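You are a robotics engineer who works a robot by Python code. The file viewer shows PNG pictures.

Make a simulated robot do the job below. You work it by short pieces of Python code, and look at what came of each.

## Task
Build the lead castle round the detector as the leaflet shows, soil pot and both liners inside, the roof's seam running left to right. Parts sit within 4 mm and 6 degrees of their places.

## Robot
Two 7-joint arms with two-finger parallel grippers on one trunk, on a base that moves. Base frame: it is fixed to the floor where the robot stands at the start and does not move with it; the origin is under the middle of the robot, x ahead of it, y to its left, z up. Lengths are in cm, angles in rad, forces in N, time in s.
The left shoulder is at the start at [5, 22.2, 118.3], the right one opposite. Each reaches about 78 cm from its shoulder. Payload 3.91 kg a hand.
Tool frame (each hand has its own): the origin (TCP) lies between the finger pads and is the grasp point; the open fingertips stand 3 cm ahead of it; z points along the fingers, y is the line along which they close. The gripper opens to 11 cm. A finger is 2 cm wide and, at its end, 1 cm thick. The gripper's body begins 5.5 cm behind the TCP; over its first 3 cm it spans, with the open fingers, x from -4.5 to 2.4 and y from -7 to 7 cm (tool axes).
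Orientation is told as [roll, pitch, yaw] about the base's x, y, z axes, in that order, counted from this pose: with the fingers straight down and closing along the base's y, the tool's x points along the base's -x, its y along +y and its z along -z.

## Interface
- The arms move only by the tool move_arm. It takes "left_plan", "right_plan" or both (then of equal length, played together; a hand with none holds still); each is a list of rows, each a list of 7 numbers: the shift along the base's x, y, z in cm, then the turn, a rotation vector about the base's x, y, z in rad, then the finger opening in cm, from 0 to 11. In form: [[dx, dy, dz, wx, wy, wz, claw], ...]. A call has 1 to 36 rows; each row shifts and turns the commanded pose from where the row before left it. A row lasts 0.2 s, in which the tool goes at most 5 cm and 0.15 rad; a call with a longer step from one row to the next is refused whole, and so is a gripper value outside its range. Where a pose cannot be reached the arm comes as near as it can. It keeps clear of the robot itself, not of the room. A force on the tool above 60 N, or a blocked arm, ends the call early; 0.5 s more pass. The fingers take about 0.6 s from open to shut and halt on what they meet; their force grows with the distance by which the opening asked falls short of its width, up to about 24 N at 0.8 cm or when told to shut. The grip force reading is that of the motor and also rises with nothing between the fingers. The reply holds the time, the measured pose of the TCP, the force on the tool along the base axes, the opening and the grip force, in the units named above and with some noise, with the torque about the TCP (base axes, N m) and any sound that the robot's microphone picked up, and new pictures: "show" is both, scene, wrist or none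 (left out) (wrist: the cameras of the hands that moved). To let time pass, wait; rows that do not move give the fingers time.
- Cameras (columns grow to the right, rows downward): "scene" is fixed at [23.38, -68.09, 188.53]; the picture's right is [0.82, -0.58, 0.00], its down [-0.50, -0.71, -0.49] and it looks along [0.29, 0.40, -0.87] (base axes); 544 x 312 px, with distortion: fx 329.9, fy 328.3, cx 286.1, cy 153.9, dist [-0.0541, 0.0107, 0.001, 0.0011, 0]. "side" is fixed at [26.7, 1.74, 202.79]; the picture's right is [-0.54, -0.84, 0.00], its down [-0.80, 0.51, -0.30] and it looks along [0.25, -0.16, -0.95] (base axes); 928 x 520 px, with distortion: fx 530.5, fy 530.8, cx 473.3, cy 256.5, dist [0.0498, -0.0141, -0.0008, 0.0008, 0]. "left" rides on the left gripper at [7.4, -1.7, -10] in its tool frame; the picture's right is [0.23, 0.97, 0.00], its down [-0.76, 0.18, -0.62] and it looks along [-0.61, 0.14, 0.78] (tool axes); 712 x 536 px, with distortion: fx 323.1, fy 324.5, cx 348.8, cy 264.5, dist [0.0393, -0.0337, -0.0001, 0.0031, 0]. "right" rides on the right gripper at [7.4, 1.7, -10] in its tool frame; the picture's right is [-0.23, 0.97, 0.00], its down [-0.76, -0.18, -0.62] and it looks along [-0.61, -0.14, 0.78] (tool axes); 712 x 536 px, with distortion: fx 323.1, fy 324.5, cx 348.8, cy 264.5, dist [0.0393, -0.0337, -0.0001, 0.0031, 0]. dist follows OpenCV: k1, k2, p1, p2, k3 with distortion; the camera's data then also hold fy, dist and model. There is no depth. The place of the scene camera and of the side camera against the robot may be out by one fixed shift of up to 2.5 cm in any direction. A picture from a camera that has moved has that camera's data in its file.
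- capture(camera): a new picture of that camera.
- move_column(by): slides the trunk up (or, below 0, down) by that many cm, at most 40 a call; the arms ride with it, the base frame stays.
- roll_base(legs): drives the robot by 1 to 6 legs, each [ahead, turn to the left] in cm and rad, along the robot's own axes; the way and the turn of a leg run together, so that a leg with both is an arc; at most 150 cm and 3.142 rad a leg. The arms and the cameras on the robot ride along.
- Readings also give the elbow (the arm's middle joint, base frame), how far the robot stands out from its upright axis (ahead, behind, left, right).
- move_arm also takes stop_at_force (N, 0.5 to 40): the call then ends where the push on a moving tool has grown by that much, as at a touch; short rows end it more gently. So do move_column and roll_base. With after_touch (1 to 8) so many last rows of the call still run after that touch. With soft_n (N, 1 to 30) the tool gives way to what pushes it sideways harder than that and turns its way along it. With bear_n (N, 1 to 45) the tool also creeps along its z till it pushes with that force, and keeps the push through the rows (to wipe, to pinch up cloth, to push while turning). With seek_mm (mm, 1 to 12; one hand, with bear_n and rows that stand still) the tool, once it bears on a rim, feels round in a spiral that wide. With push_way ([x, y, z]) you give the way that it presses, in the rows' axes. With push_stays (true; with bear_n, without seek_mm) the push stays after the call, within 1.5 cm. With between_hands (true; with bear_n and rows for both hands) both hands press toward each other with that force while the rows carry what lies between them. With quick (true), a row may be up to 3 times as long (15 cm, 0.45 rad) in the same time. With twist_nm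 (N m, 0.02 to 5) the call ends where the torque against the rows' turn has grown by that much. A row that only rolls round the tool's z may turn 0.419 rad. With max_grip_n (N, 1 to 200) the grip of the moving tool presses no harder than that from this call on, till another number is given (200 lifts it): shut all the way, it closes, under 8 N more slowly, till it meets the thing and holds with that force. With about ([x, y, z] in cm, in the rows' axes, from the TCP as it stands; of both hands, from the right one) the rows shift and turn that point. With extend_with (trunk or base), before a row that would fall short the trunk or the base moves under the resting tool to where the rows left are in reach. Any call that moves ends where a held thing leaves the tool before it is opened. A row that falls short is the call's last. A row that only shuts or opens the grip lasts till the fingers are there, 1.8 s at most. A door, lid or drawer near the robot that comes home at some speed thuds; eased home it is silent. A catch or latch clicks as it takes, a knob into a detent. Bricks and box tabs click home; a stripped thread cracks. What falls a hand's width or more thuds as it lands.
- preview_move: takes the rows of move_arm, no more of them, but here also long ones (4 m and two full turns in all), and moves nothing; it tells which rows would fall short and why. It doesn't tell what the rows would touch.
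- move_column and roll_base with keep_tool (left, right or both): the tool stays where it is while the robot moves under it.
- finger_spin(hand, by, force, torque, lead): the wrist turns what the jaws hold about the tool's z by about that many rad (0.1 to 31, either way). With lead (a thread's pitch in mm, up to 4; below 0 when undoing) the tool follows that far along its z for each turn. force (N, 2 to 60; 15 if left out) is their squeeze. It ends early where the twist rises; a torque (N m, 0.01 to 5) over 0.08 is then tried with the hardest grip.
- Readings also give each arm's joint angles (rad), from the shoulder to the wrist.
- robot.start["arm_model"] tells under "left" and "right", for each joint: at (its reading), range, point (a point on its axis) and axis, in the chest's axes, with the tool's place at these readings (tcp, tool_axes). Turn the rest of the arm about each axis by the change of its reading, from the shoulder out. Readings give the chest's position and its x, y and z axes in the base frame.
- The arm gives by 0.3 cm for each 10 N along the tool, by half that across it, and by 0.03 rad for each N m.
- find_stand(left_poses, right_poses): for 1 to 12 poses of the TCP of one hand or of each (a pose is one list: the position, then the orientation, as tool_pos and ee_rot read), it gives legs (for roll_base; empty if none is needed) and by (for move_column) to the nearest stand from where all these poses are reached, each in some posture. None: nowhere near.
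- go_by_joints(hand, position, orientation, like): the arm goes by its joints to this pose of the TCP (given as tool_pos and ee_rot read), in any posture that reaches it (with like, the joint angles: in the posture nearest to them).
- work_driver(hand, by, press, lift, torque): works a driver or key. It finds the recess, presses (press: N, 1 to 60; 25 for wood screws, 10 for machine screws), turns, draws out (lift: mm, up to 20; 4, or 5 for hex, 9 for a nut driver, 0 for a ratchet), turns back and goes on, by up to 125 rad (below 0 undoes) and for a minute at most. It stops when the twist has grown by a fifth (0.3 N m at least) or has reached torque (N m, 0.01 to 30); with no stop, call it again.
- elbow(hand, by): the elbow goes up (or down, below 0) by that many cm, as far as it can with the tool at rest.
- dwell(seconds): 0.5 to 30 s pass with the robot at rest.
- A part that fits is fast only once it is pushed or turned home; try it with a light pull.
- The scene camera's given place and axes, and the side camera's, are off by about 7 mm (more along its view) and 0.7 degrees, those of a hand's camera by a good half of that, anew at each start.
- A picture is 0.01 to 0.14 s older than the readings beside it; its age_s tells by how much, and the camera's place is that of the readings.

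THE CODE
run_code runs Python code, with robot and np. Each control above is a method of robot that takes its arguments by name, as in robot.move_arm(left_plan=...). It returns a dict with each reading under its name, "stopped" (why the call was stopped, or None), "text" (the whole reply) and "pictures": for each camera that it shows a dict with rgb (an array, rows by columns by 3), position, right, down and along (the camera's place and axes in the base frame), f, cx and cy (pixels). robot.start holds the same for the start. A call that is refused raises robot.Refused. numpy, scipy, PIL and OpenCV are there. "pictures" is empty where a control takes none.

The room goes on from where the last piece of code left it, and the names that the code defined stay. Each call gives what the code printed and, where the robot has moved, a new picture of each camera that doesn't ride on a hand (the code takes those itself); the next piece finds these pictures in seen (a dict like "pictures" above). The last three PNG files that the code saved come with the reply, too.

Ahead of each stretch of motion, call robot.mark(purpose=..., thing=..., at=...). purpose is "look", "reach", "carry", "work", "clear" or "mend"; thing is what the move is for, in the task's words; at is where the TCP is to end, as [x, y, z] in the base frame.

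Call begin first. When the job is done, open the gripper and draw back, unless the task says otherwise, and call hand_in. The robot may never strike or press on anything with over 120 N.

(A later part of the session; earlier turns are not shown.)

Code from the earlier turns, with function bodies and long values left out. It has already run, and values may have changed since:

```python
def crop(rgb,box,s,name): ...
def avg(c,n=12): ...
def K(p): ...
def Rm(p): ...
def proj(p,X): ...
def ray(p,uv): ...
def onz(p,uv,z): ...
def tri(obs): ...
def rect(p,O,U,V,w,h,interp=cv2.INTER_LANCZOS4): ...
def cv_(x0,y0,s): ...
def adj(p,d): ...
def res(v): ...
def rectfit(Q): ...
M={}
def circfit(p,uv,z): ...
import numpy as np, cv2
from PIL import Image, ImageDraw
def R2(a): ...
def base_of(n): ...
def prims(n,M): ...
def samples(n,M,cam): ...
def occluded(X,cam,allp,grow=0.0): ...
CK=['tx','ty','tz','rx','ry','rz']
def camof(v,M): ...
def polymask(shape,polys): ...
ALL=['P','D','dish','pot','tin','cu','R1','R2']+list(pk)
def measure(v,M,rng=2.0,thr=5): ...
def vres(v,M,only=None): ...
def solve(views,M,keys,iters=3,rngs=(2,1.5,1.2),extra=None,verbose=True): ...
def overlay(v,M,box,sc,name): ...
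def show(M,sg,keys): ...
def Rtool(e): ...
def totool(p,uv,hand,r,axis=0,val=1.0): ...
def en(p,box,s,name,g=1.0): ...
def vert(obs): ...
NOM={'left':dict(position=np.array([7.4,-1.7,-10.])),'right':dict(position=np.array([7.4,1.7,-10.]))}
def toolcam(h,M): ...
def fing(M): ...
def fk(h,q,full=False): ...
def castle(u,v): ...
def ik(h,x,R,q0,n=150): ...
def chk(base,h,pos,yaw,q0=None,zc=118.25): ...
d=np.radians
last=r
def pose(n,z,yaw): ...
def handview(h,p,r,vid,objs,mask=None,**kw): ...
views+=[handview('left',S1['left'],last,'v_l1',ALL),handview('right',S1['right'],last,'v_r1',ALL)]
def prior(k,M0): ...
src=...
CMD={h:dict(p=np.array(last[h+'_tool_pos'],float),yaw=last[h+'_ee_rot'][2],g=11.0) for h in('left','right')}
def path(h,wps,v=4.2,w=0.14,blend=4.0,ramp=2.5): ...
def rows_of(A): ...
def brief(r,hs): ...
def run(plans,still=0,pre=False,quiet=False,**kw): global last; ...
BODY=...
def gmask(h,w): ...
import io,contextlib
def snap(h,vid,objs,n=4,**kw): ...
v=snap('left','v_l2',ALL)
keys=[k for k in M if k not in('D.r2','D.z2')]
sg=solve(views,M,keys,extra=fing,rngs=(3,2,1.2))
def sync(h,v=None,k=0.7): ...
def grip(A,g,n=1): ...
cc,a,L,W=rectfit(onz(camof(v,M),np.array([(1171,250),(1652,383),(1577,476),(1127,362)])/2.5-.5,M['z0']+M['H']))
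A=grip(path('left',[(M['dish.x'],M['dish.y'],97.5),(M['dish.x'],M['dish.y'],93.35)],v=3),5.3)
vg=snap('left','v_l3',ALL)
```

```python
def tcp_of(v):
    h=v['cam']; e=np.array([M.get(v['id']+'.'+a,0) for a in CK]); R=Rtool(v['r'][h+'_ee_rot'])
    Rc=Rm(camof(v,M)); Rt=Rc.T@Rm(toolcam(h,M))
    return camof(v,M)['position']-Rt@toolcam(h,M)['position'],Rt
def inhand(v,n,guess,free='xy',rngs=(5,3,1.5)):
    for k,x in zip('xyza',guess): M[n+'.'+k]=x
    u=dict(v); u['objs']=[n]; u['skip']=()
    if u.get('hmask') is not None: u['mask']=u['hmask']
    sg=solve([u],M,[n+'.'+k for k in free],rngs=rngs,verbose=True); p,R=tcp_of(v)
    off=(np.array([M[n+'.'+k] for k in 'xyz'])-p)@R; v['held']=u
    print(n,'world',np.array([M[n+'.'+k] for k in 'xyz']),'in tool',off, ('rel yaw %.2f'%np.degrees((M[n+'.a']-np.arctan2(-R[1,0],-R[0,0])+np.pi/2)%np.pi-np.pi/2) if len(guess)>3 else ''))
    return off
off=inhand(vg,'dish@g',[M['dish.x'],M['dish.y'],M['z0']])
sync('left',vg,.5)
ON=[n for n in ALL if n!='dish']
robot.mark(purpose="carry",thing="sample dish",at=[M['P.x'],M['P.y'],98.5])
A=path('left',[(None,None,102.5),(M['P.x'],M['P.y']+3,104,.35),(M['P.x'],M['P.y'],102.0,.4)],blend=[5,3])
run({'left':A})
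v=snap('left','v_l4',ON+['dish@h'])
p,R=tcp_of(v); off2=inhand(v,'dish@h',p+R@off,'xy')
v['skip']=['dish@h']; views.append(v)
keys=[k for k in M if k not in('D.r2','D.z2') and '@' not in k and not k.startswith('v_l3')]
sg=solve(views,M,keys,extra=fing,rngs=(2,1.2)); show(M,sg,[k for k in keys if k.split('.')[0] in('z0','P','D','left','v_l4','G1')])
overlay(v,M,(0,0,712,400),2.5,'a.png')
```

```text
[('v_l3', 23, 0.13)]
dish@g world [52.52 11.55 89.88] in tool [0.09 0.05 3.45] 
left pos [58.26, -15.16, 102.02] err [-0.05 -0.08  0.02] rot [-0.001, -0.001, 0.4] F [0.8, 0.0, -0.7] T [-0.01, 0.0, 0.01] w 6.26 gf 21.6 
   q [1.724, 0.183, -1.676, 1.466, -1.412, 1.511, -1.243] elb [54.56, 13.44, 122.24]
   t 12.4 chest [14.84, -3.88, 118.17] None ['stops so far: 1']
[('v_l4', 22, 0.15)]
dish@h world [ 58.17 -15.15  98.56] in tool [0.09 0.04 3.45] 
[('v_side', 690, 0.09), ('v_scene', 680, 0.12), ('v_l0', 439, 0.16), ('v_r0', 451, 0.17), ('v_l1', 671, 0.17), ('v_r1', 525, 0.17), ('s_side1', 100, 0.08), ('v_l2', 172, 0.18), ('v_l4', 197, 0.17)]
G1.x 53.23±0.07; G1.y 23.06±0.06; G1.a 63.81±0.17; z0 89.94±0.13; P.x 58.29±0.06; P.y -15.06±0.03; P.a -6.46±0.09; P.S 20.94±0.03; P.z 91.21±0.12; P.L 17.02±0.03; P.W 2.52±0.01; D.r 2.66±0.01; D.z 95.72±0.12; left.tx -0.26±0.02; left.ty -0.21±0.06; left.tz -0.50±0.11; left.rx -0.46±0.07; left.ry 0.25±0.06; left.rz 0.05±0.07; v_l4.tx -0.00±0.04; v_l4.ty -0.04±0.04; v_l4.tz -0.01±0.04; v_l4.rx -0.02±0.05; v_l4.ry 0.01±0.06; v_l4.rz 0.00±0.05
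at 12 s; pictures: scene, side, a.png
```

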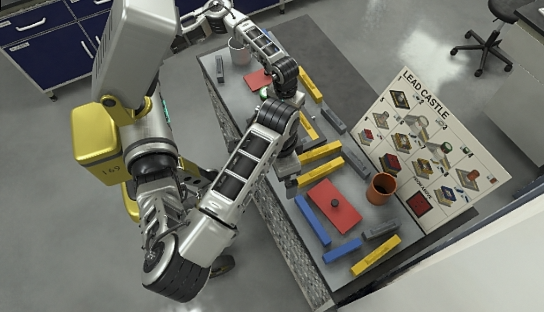

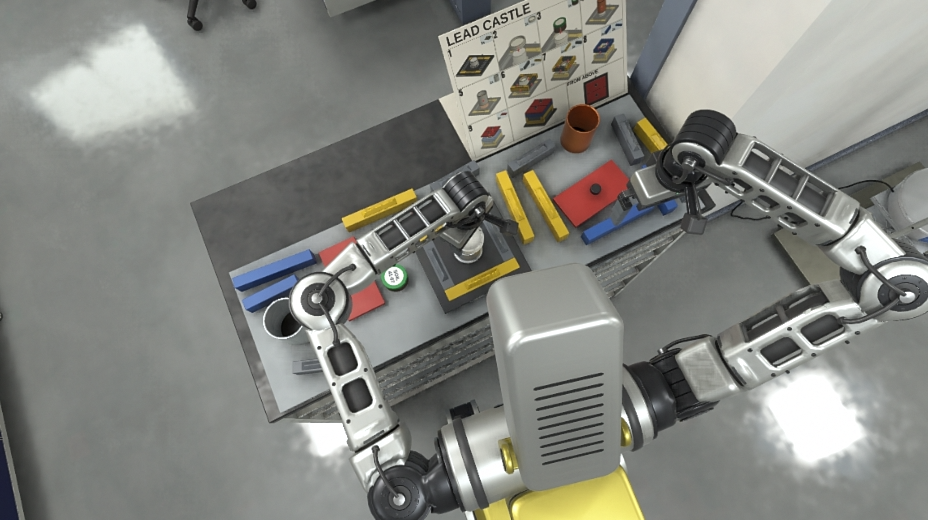

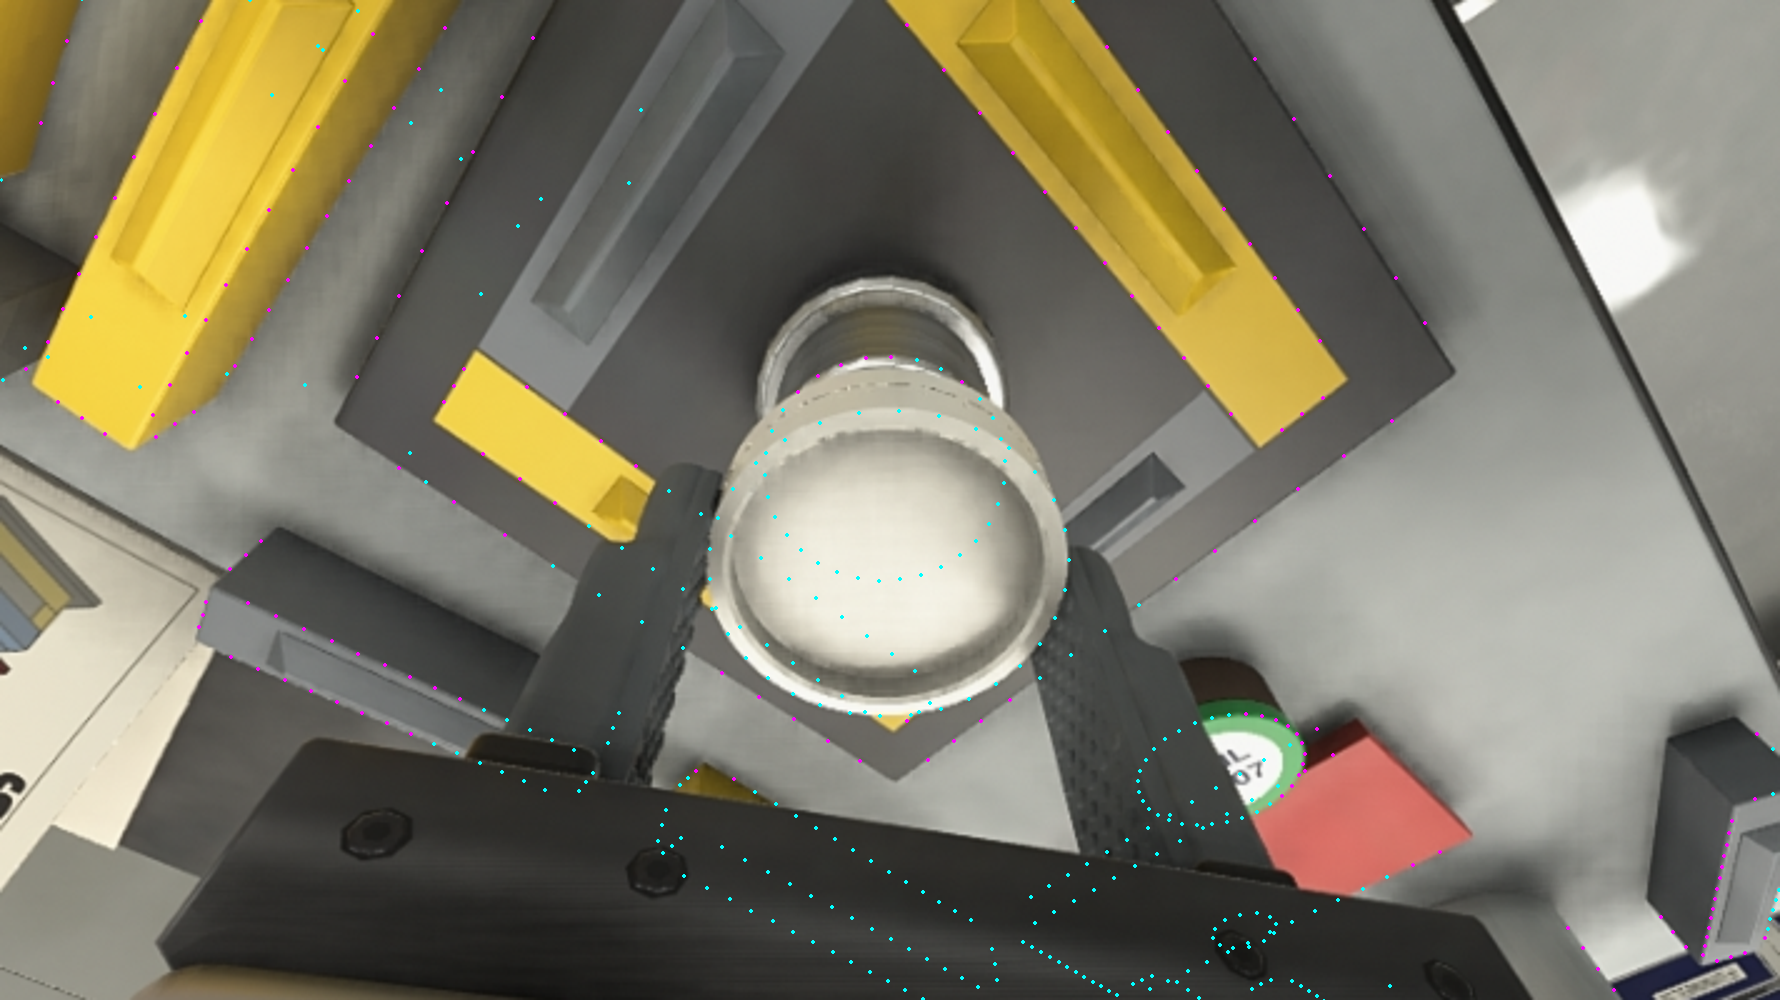

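```python
def lower(h,xy,zfree,zend,yaw=None,step=0.22,force=4,first=0.5,**kw):
    c=CMD[h]; z=c['p'][2]; yaw=c['yaw'] if yaw is None else yaw
    n1=max(1,int(np.ceil((z-zfree)/first))); n2=max(1,int(np.ceil((zfree-zend)/step)))
    zs=np.r_[np.linspace(z,zfree,n1+1),np.linspace(zfree,zend,n2+1)[1:]]
    f=np.clip(np.arange(len(zs))/max(1,min(n1,3)),0,1)
    A=np.c_[c['p'][0]+f*(xy[0]-c['p'][0]),c['p'][1]+f*(xy[1]-c['p'][1]),zs,c['yaw']+f*(yaw-c['yaw']),np.full(len(zs),c['g'])]
    return run({h:A},stop_at_force=force,**kw)
p,R=tcp_of(v); off2=inhand(v,'dish@h',p+R@off,'xy',rngs=(2,1.2))
dxy=np.array([M['P.x']-M['dish@h.x'],M['P.y']-M['dish@h.y']]); print('shift',dxy,'tcp',p,'cmd',CMD['left']['p'])
CMD['left']['p']=p.copy()
r=lower('left',p[:2]+dxy,99.5,97.7)
print('dish bottom',r['left_tool_pos'][2]-off2[2],'detector top',M['D.z'])
v5=snap('left','v_l5',ON+['dish@h']); Image.fromarray(v5['p']['rgb']).resize((1424,1072),Image.LANCZOS).save('a.png')
```

```text
[('v_l4', 22, 0.29)]
dish@h world [ 58.16 -15.2   98.55] in tool [0.09 0.04 3.45] 
shift [0.13 0.14] tcp [ 58.26 -15.2  102.  ] cmd [ 58.31 -15.08 102.  ]
left pos [58.55, -15.02, 98.55] err [0. 0. 0.] rot [-0.001, -0.001, 0.399] F [-0.2, 0.8, -0.1] T [-0.01, 0.01, 0.02] w 6.26 gf 21.2 
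   q [1.667, 0.185, -1.726, 1.466, -1.461, 1.443, -1.248] elb [54.63, 13.41, 120.99]
   t 15.3 chest [15.07, -3.73, 118.38] stopped in row 12 (left hand): the force on the tool changed by as much as was asked; the commanded pose now lies on the row's line, as far along as the tool got ['stops so far: 1', "stopped in row 12 (left hand): the force on the tool changed by as much as was asked; the commanded pose now lies on the row's line, as far along as the tool got"]
dish bottom 95.10335348127923 detector top 95.7190719979119
at 15 s; pictures: scene, side, a.png
```

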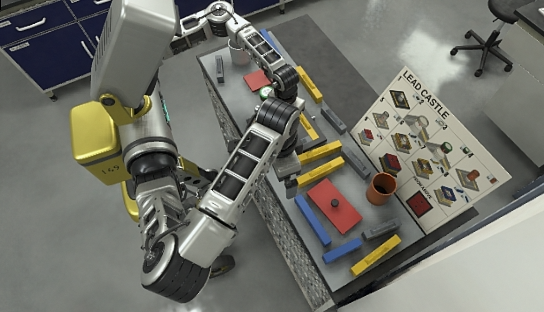

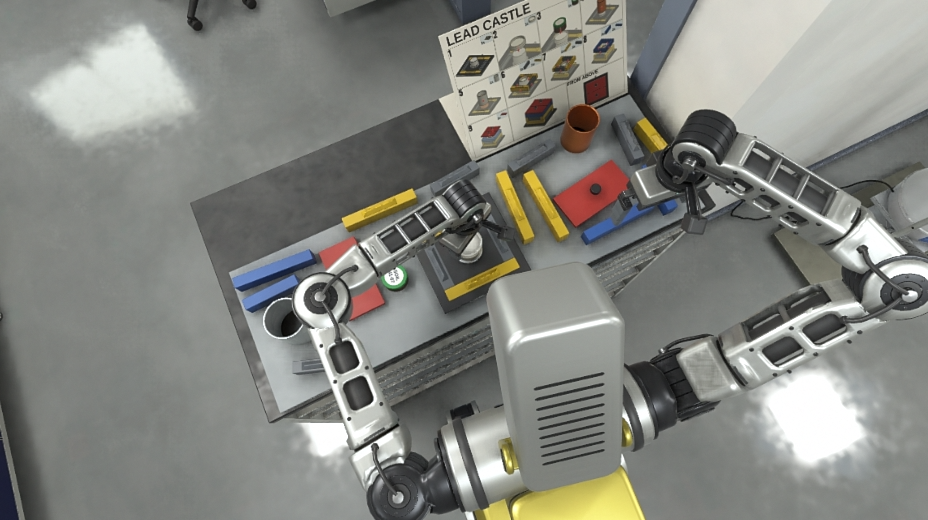

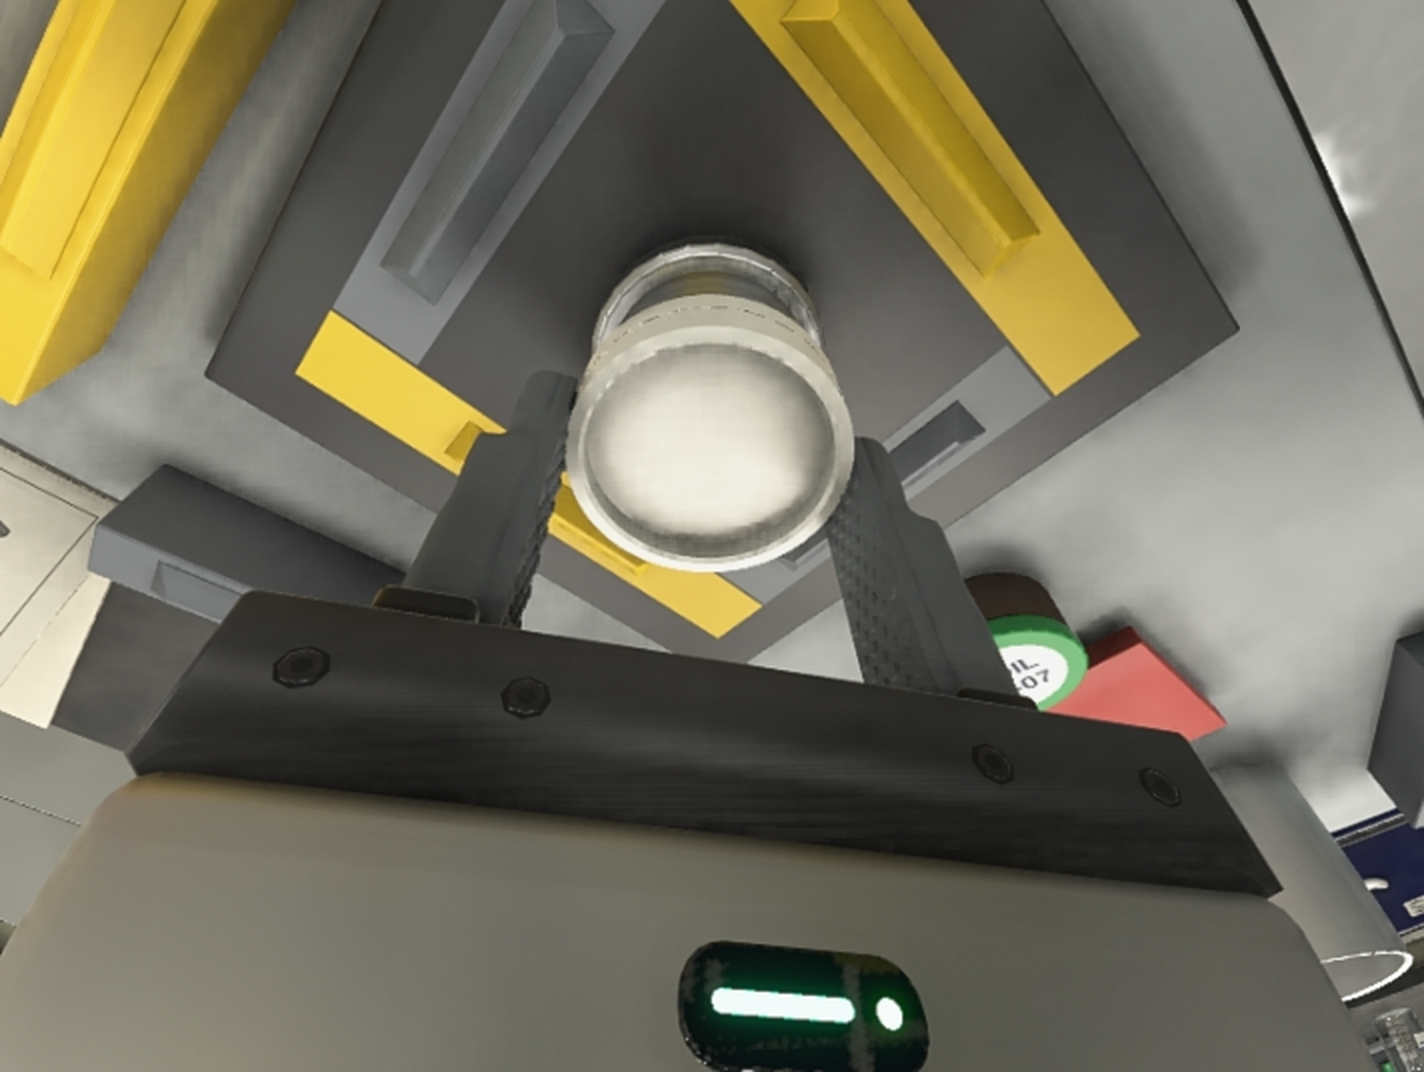

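```python
import re
def run(plans,still=0,pre=False,quiet=False,**kw):
    global last
    n=max(len(A) for A in plans.values())+still
    plans={h:np.vstack([A]+[A[-1:]]*(n-len(A))) for h,A in plans.items()}
    rows={h+'_plan':rows_of(A) for h,A in plans.items()}
    if pre: t=robot.preview_move(**rows)['text']; print(n-1,'rows:',t); return t
    r=robot.move_arm(**rows,**kw); last=r
    for h,A in plans.items():
        if r['stopped']:
            y=r[h+'_ee_rot'][2]; y+=2*np.pi*np.round((A[-1,3]-y)/(2*np.pi)); m=np.array(r[h+'_tool_pos'],float)
            k=re.search(r'row (\d+)',r['stopped']); k=int(k.group(1)) if k else len(A)-1
            if "row's line" in r['stopped']:
                i=np.argmin(np.linalg.norm(A[:k+1,:3]-m,axis=1)); 
                if np.linalg.norm(A[i,:2]-m[:2])<.4: m[:2]=A[i,:2]; y=A[i,3]
            CMD[h].update(p=m,yaw=y,g=A[min(k,len(A)-1),4])
        else: CMD[h].update(p=A[-1,:3].copy(),yaw=A[-1,3],g=A[-1,4])
    if not quiet: brief(r,plans)
    return r
def brief(r,hs):
    for h in hs:
        print(h,'pos',r[h+'_tool_pos'],'err',(np.array(r[h+'_tool_pos'])-CMD[h]['p']).round(2),'rot',r[h+'_ee_rot'],'F',r[h+'_ft_force'],'T',r[h+'_torque'],'w',r[h+'_grip_width'],'gf',r[h+'_grasp_force'],'\n   q',r[h+'_joint angles'],'elb',r[h+'_elbow'])
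    ex=[l for l in r['text'].split('\n') if l.split(':')[0] not in r and not l.startswith('stops so')]
    print('   t',r['t'],'chest',r['chest position'],ex)
def opened(h,g):
    c=CMD[h]; a=np.r_[c['p'],c['yaw'],c['g']]; b=a.copy(); b[4]=g; return np.array([a,b])
def release(h,g,up,blend=3,v=3.0):
    """open, then rise straight to height up; returns the samples"""
    A=opened(h,g); g0=CMD[h]['g']; CMD[h]['g']=g; B=path(h,[(None,None,up)],v=v); CMD[h]['g']=g0
    return np.vstack([A,B[1:]])
CMD['left']['p'][:2]=p[:2]+dxy
p5,R5=tcp_of(v5); M['dish@c.x'],M['dish@c.y'],M['dish@c.z']=M['P.x'],M['P.y'],95.05
robot.mark(purpose="clear",thing="sample dish",at=[M['P.x'],M['P.y'],101.5])
run({'left':opened('left',7.6)},quiet=True)
robot.mark(purpose="reach",thing="soil pot",at=[M['pot.x'],M['pot.y'],94.1])
A=path('left',[(None,None,103),(M['pot.x'],M['pot.y']-2,103,1.35,7.4),(M['pot.x'],M['pot.y'],100.5,1.45,7.4)],blend=[2,2])
run({'left':A})
ON=[n for n in ALL if n not in('dish',)]+['dish@c']
v=snap('left','v_l6',ON); views.append(v)
with contextlib.redirect_stdout(io.StringIO()): ps=avg('side',3)
def refit(extra_keys=(),showk=(),rngs=(2,1.2)):
    global sg
    ids={v['id'] for v in views}
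    keys=[k for k in M if k not in('D.r2','D.z2') and '@' not in k and (not k.startswith('v_') or k.split('.')[0] in ids)]+list(extra_keys)
    sg=solve(views,M,keys,extra=fing,rngs=rngs); show(M,sg,[k for k in keys if k.split('.')[0] in showk or k in extra_keys])
refit(['dish@c.x','dish@c.y','dish@c.z'],('z0','P','D','pot','left','v_l6'))
overlay(v,M,(0,0,712,400),2.5,'a.png')
```

```text
left pos [61.47, 1.71, 100.49] err [ 0.07  0.14 -0.01] rot [0.0, 0.0, 1.453] F [0.2, -0.1, -0.6] T [0.01, 0.03, -0.01] w 7.43 gf 0.1 
   q [1.768, 0.705, -1.785, 1.796, -1.443, 1.454, -0.393] elb [51.84, 28.64, 122.65]
   t 18.4 chest [14.91, -3.87, 118.35] []
[('v_side', 690, 0.09), ('v_scene', 676, 0.11), ('v_l0', 437, 0.16), ('v_r0', 450, 0.18), ('v_l1', 667, 0.17), ('v_r1', 524, 0.18), ('s_side1', 101, 0.07), ('v_l2', 173, 0.19), ('v_l4', 198, 0.18), ('v_l6', 114, 0.2)]
z0 90.00±0.12; P.x 58.24±0.05; P.y -15.06±0.03; P.a -6.46±0.09; P.S 20.92±0.03; P.z 91.28±0.11; P.L 17.01±0.03; P.W 2.52±0.01; D.r 2.66±0.01; D.z 95.78±0.11; pot.x 61.35±0.04; pot.y 1.57±0.04; pot.r 2.73±0.01; pot.h 3.06±0.03; left.tx -0.26±0.02; left.ty -0.21±0.06; left.tz -0.56±0.10; left.rx -0.44±0.06; left.ry 0.26±0.06; left.rz 0.04±0.07; v_l6.tx 0.02±0.05; v_l6.ty -0.03±0.04; v_l6.tz -0.03±0.04; v_l6.rx -0.03±0.07; v_l6.ry -0.01±0.07; v_l6.rz 0.01±0.06; dish@c.x 58.29±1.00; dish@c.y -15.06±1.00; dish@c.z 95.05±1.00
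at 18 s; pictures: scene, side, a.png
```

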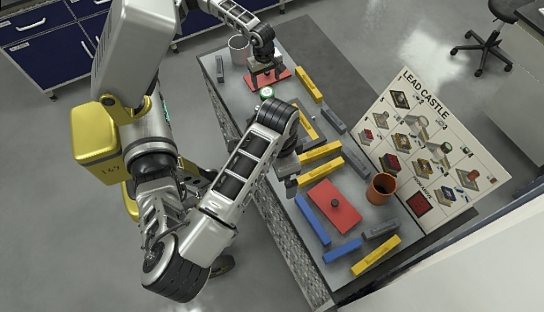

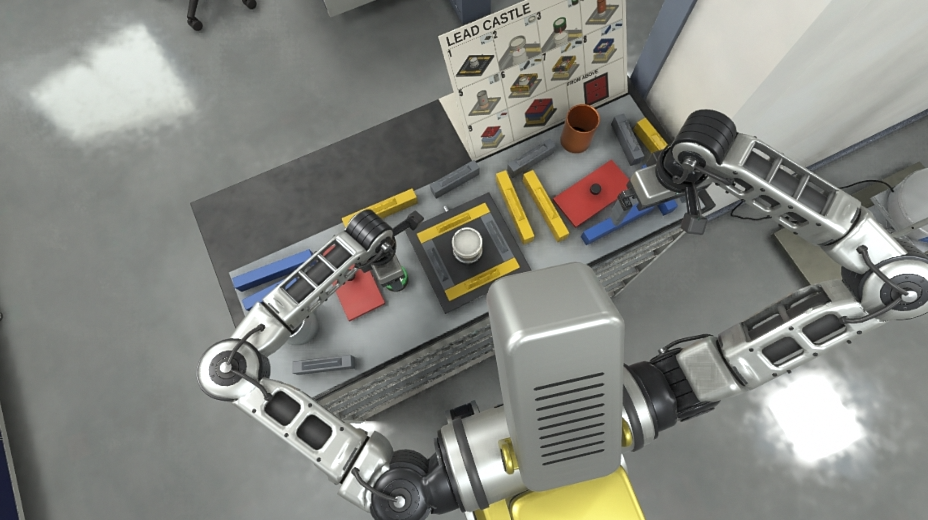

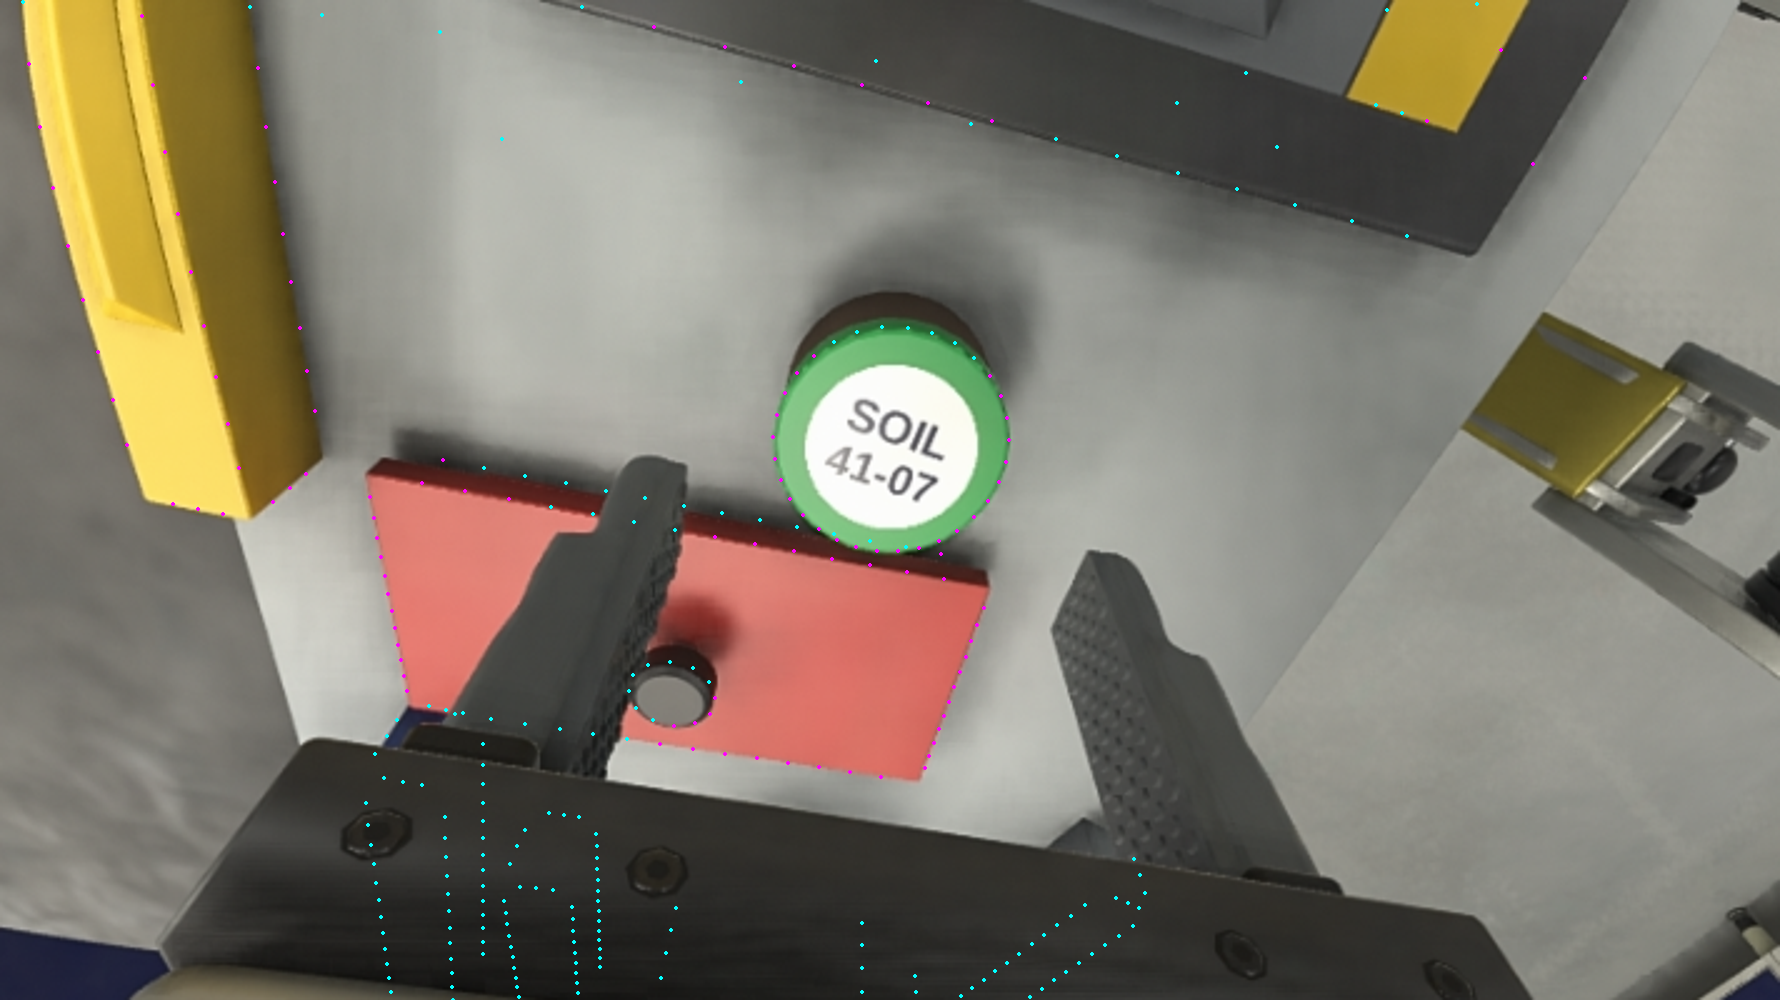

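```python
src=src.replace("('box',c,M[n+'.a'],M['R.L'],M['R.W'],M['R.T'])","('box',c+[0,0,M['R.B']],M[n+'.a'],M['R.L'],M['R.W'],M['R.T']-M['R.B'])"); exec(src); M['R.B']=0.45
sync('left',v)
A=grip(path('left',[(M['pot.x'],M['pot.y'],97.5),(M['pot.x'],M['pot.y'],94.2)],v=3),4.4)
run({'left':A},still=1)
vg=snap('left','v_l7',ON)
off=inhand(vg,'pot@g',[M['pot.x'],M['pot.y'],M['z0']])
assert 5.0<last['left_grip_width']<5.6
sync('left',vg,.5)
robot.mark(purpose="carry",thing="soil pot",at=[M['P.x'],M['P.y'],100.3])
A=path('left',[(None,None,104),(M['P.x'],M['P.y']+2,104.5,1.0),(M['P.x'],M['P.y'],103.5,1.0)],blend=[5,2])
run({'left':A})
ON=[n for n in ON if n!='pot']
v=snap('left','v_l8',ON+['pot@h'])
p,R=tcp_of(v); off2=inhand(v,'pot@h',p+R@off,'xy')
v['skip']=['pot@h']; views.append(v)
refit(['dish@c.x','dish@c.y','dish@c.z'],('z0','P','D','left','v_l8','R'))
overlay(v,M,(0,0,712,400),2.5,'a.png')
```

```text
left pos [61.33, 1.7, 94.11] err [-0.02  0.13 -0.09] rot [0.0, -0.002, 1.451] F [1.0, 0.0, 0.2] T [0.01, 0.01, 0.0] w 5.35 gf 22.6 
   q [1.646, 0.693, -1.841, 1.787, -1.562, 1.342, -0.374] elb [52.19, 28.11, 119.3]
   t 20.4 chest [14.91, -3.86, 118.35] []
[('v_l7', 21, 0.36)]
pot@g world [61.29  1.72 90.  ] in tool [0.04 0.02 4.11] 
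left pos [58.1, -15.12, 103.36] err [-0.14 -0.06 -0.14] rot [0.003, 0.001, 1.003] F [-0.4, 0.5, -0.9] T [-0.01, -0.01, -0.01] w 5.35 gf 22.5 
   q [1.759, 0.183, -1.691, 1.463, -1.374, 1.508, -0.648] elb [54.11, 13.69, 123.86]
   t 22.4 chest [14.96, -3.8, 118.51] []
[('v_l8', 18, 0.45)]
pot@h world [ 58.14 -15.11  99.26] in tool [0.01 0.03 4.11] 
[('v_side', 691, 0.09), ('v_scene', 690, 0.12), ('v_l0', 443, 0.15), ('v_r0', 425, 0.18), ('v_l1', 650, 0.18), ('v_r1', 509, 0.19), ('s_side1', 101, 0.07), ('v_l2', 178, 0.19), ('v_l4', 198, 0.17), ('v_l6', 136, 0.18), ('v_l8', 133, 0.18)]
z0 90.02±0.11; P.x 58.24±0.04; P.y -15.05±0.03; P.a -6.42±0.09; P.S 20.94±0.03; P.z 91.29±0.11; P.L 17.02±0.02; P.W 2.52±0.01; R.L 16.97±0.03; R.W 8.36±0.02; R.T 1.35±0.03; D.r 2.66±0.01; D.z 95.79±0.11; left.tx -0.26±0.02; left.ty -0.21±0.06; left.tz -0.59±0.09; left.rx -0.46±0.06; left.ry 0.26±0.06; left.rz 0.03±0.07; R.B 0.40±0.05; v_l8.tx 0.01±0.04; v_l8.ty 0.00±0.04; v_l8.tz -0.00±0.03; v_l8.rx -0.00±0.06; v_l8.ry 0.00±0.06; v_l8.rz 0.01±0.06; dish@c.x 58.32±0.05; dish@c.y -15.03±0.07; dish@c.z 95.27±0.24
at 22 s; pictures: scene, side, a.png
```

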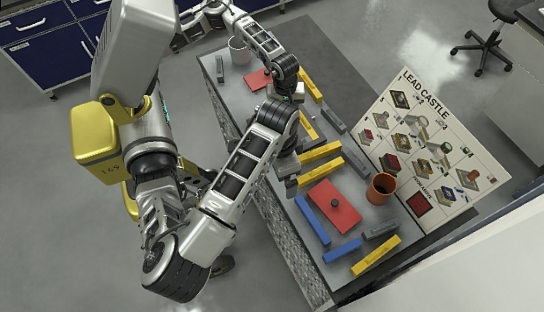

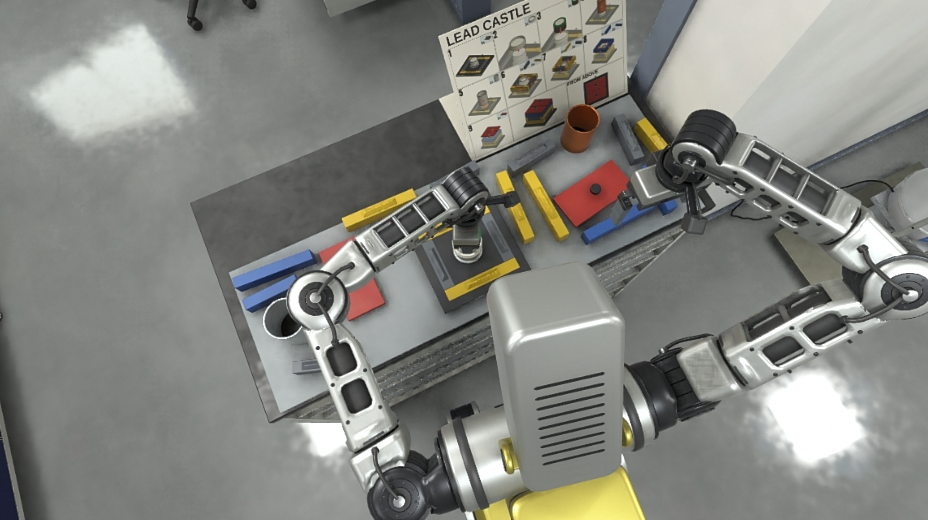

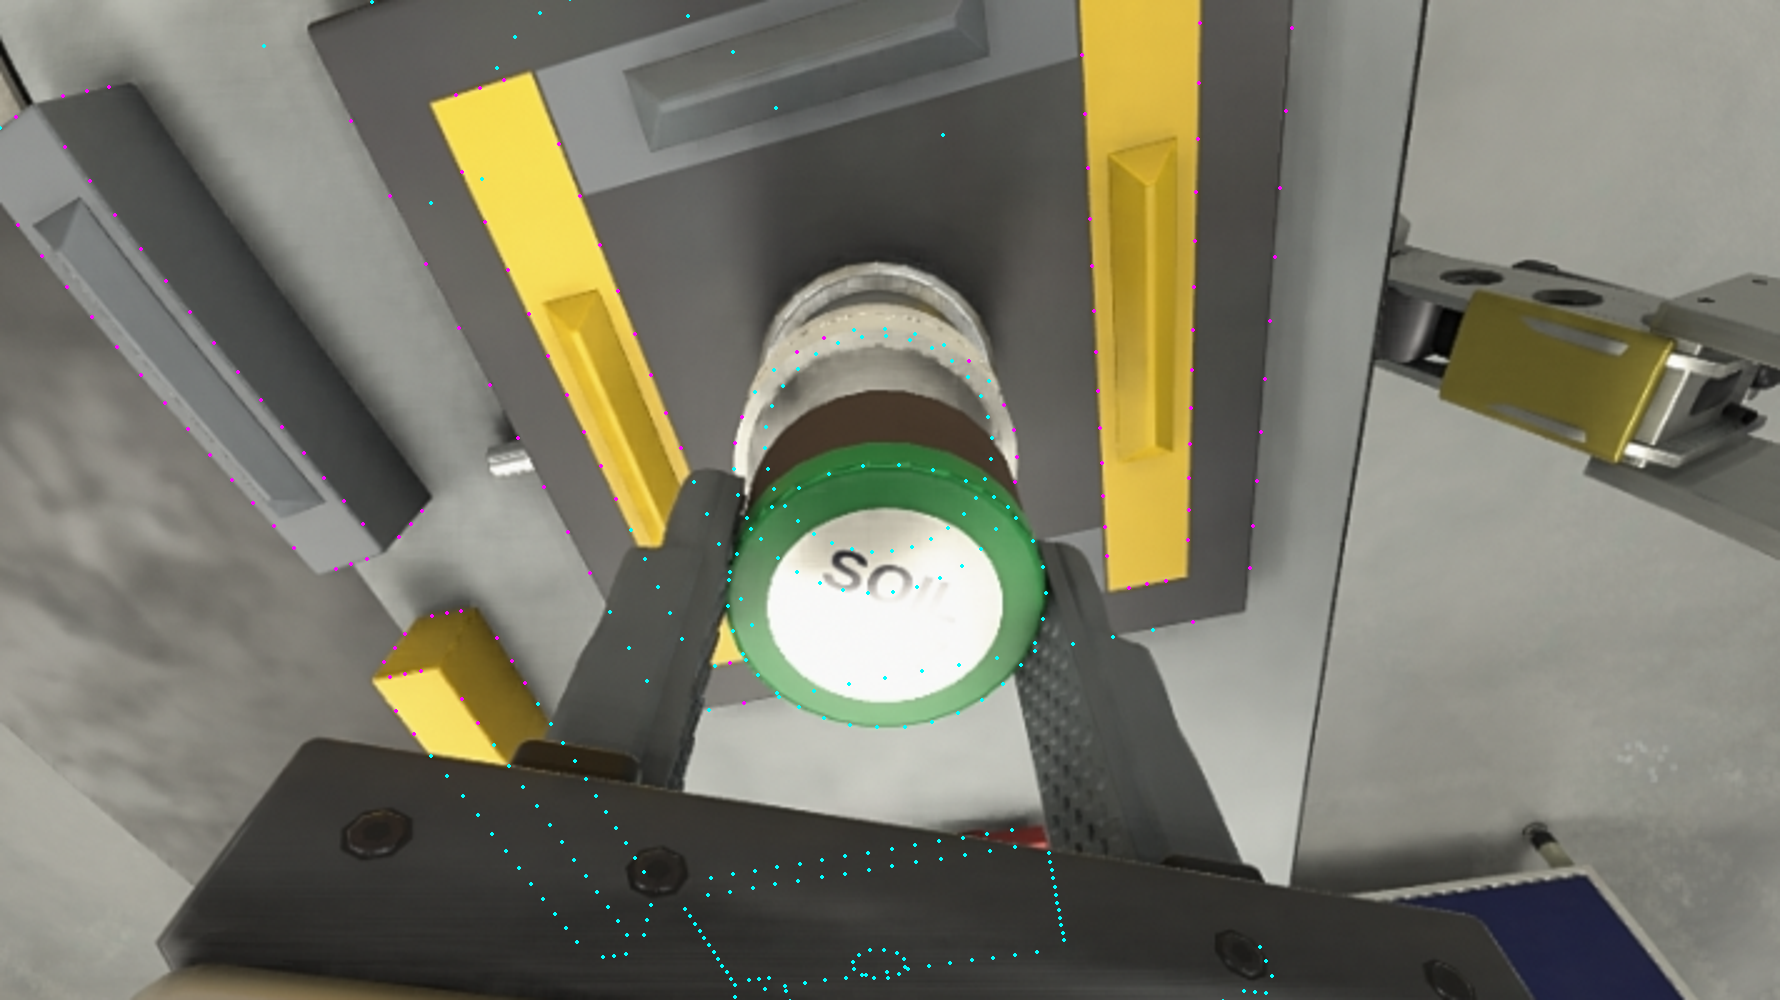

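```python
p,R=tcp_of(v); CMD['left']['p']=p.copy()
tgt=np.array([58.28,-15.04])-(R@off2)[:2]; print(tgt,p)
r=lower('left',tgt,101.2,99.4)
print('pot bottom',r['left_tool_pos'][2]-off2[2],'dish top',95.15+M['dish.h'])
v5=snap('left','v_l9',ON); Image.fromarray(v5['p']['rgb']).resize((1424,1072),Image.LANCZOS).save('a.png')
```

```text
[ 58.33 -15.05] [ 58.2  -15.12 103.37]
left pos [58.3, -15.04, 100.34] err [-0.03  0.01  0.  ] rot [0.001, 0.0, 1.001] F [-1.3, -0.5, -0.5] T [0.02, -0.02, 0.02] w 5.35 gf 22.4 
   q [1.71, 0.185, -1.724, 1.471, -1.421, 1.457, -0.642] elb [54.2, 13.57, 122.37]
   t 25.5 chest [14.95, -3.79, 118.51] []
pot bottom 96.22714906059622 dish top 96.72755308263748
at 25 s; pictures: scene, side, a.png
```

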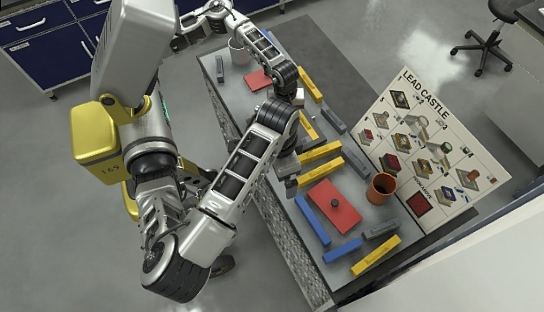

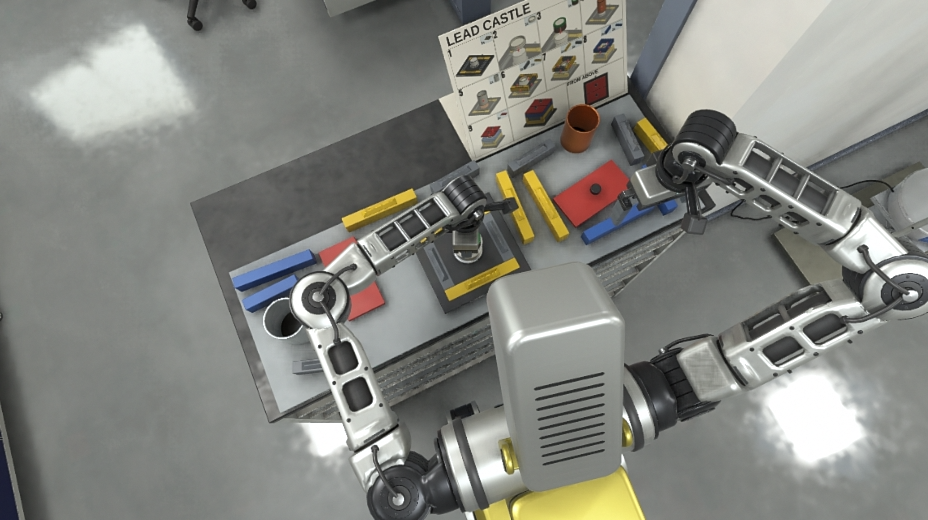

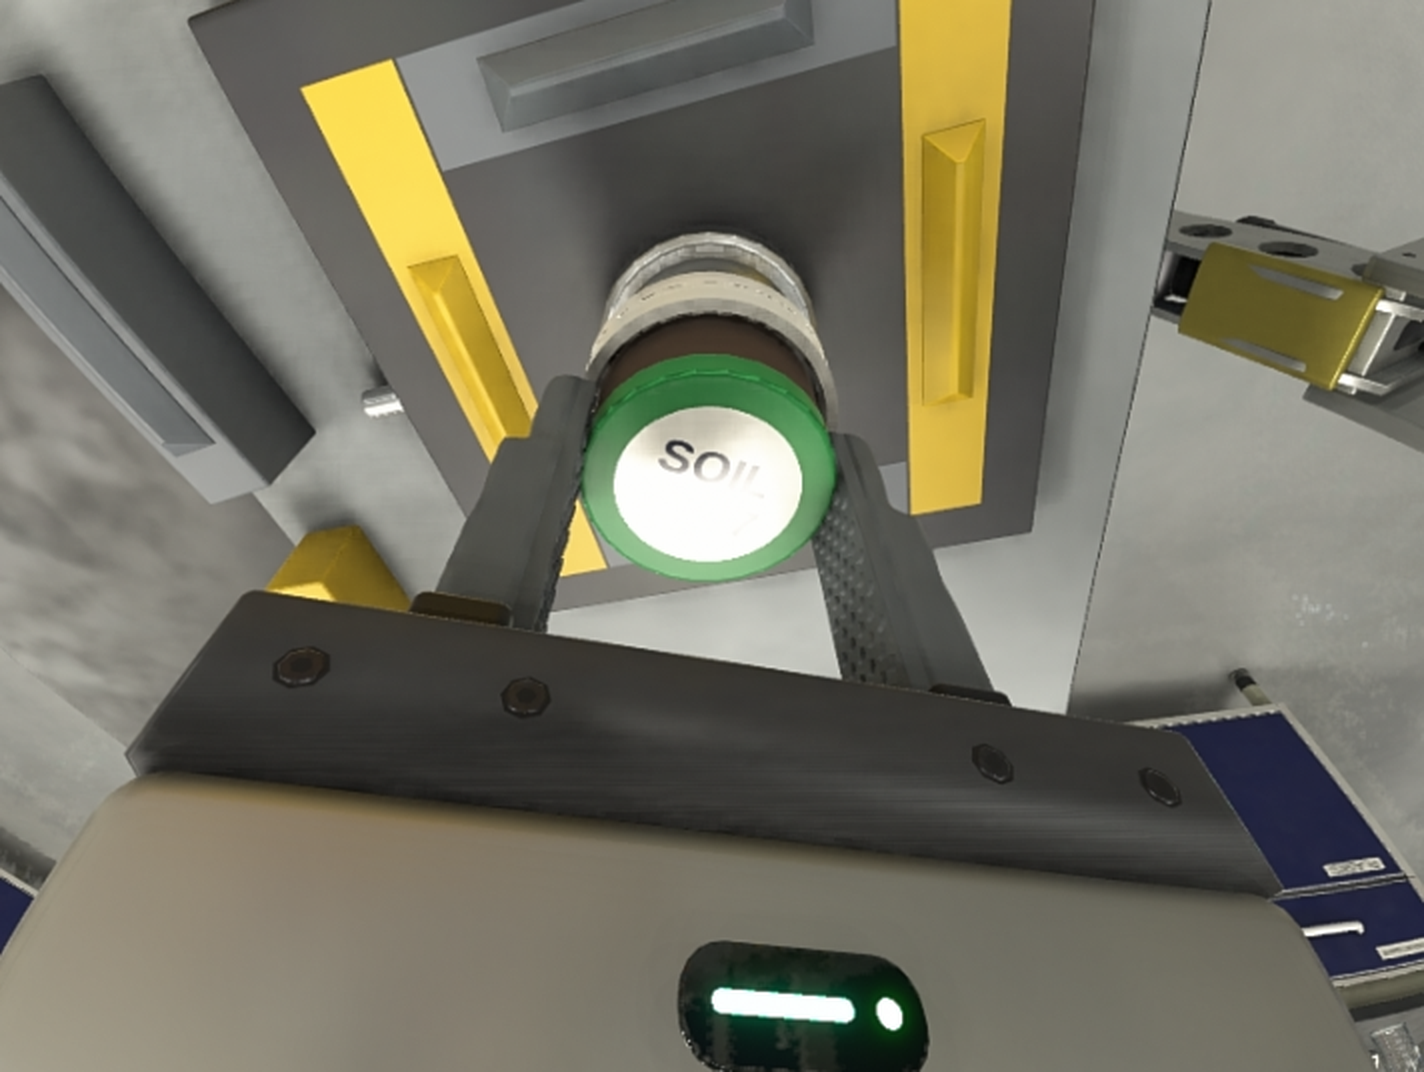

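```python
M['pot@c.x'],M['pot@c.y'],M['pot@c.z']=58.28,-15.04,96.2
ON=ON+['pot@c']
robot.mark(purpose="clear",thing="soil pot",at=[68.3,13.7,107])
run({'left':opened('left',7.0)},quiet=True)
th=0.20; b=np.array([14.95,-3.8]); tin=np.array([M['tin.x'],M['tin.y']]); pre=b+R2(-th)[:2,:2]@(tin-b); print(pre)
A=path('left',[(None,None,107),(pre[0],pre[1],107.5,0.0,10.2)],blend=3)
run({'left':A})
v=snap('left','v_l10',ON); views.append(v)
with contextlib.redirect_stdout(io.StringIO()): ps=avg('side',3)
views.append(dict(id='s_side2',cam='side',p=ps,objs=ON,skip=[n for n in ON if n not in('pot@c','P','Y2','Y3')],mask=polymask((520,928),[[(485,262),(620,262),(620,520),(485,520)]])))
refit(['pot@c.x','pot@c.y'],('z0','P','D','tin','R','R1'))
overlay(v,M,(0,0,712,400),2.5,'a.png')
en(ps,(430,210,510,290),10,'b.png')
```

```text
[68.19 13.95]
left pos [68.42, 13.93, 107.4] err [ 0.23 -0.02 -0.1 ] rot [-0.003, -0.002, 0.005] F [-0.2, 0.5, -0.2] T [0.01, 0.03, 0.01] w 10.14 gf 0.0 
   q [1.778, 0.934, -1.614, 1.569, -1.445, 1.691, -2.267] elb [48.34, 34.73, 122.45]
   t 29.0 chest [14.96, -3.87, 118.58] []
[('v_side', 689, 0.09), ('v_scene', 691, 0.12), ('v_l0', 443, 0.15), ('v_r0', 427, 0.19), ('v_l1', 651, 0.17), ('v_r1', 512, 0.19), ('s_side1', 101, 0.07), ('v_l2', 178, 0.19), ('v_l4', 198, 0.18), ('v_l6', 141, 0.19), ('v_l8', 135, 0.17), ('v_l10', 214, 0.21), ('s_side2', 158, 0.08)]
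R1.x 66.66±0.04; R1.y 9.50±0.03; R1.a -5.69±0.13; z0 90.00±0.09; P.x 58.24±0.02; P.y -15.05±0.02; P.a -6.42±0.07; P.S 20.94±0.03; P.z 91.28±0.08; P.L 17.02±0.02; P.W 2.52±0.01; R.L 16.97±0.03; R.W 8.36±0.02; R.T 1.36±0.03; D.r 2.66±0.01; D.z 95.78±0.09; tin.x 63.58±0.05; tin.y 24.16±0.05; tin.r 3.95±0.01; tin.h 9.15±0.03; R.B 0.41±0.04; pot@c.x 58.35±0.07; pot@c.y -15.07±0.07
at 29 s; pictures: scene, side, a.png, b.png
```

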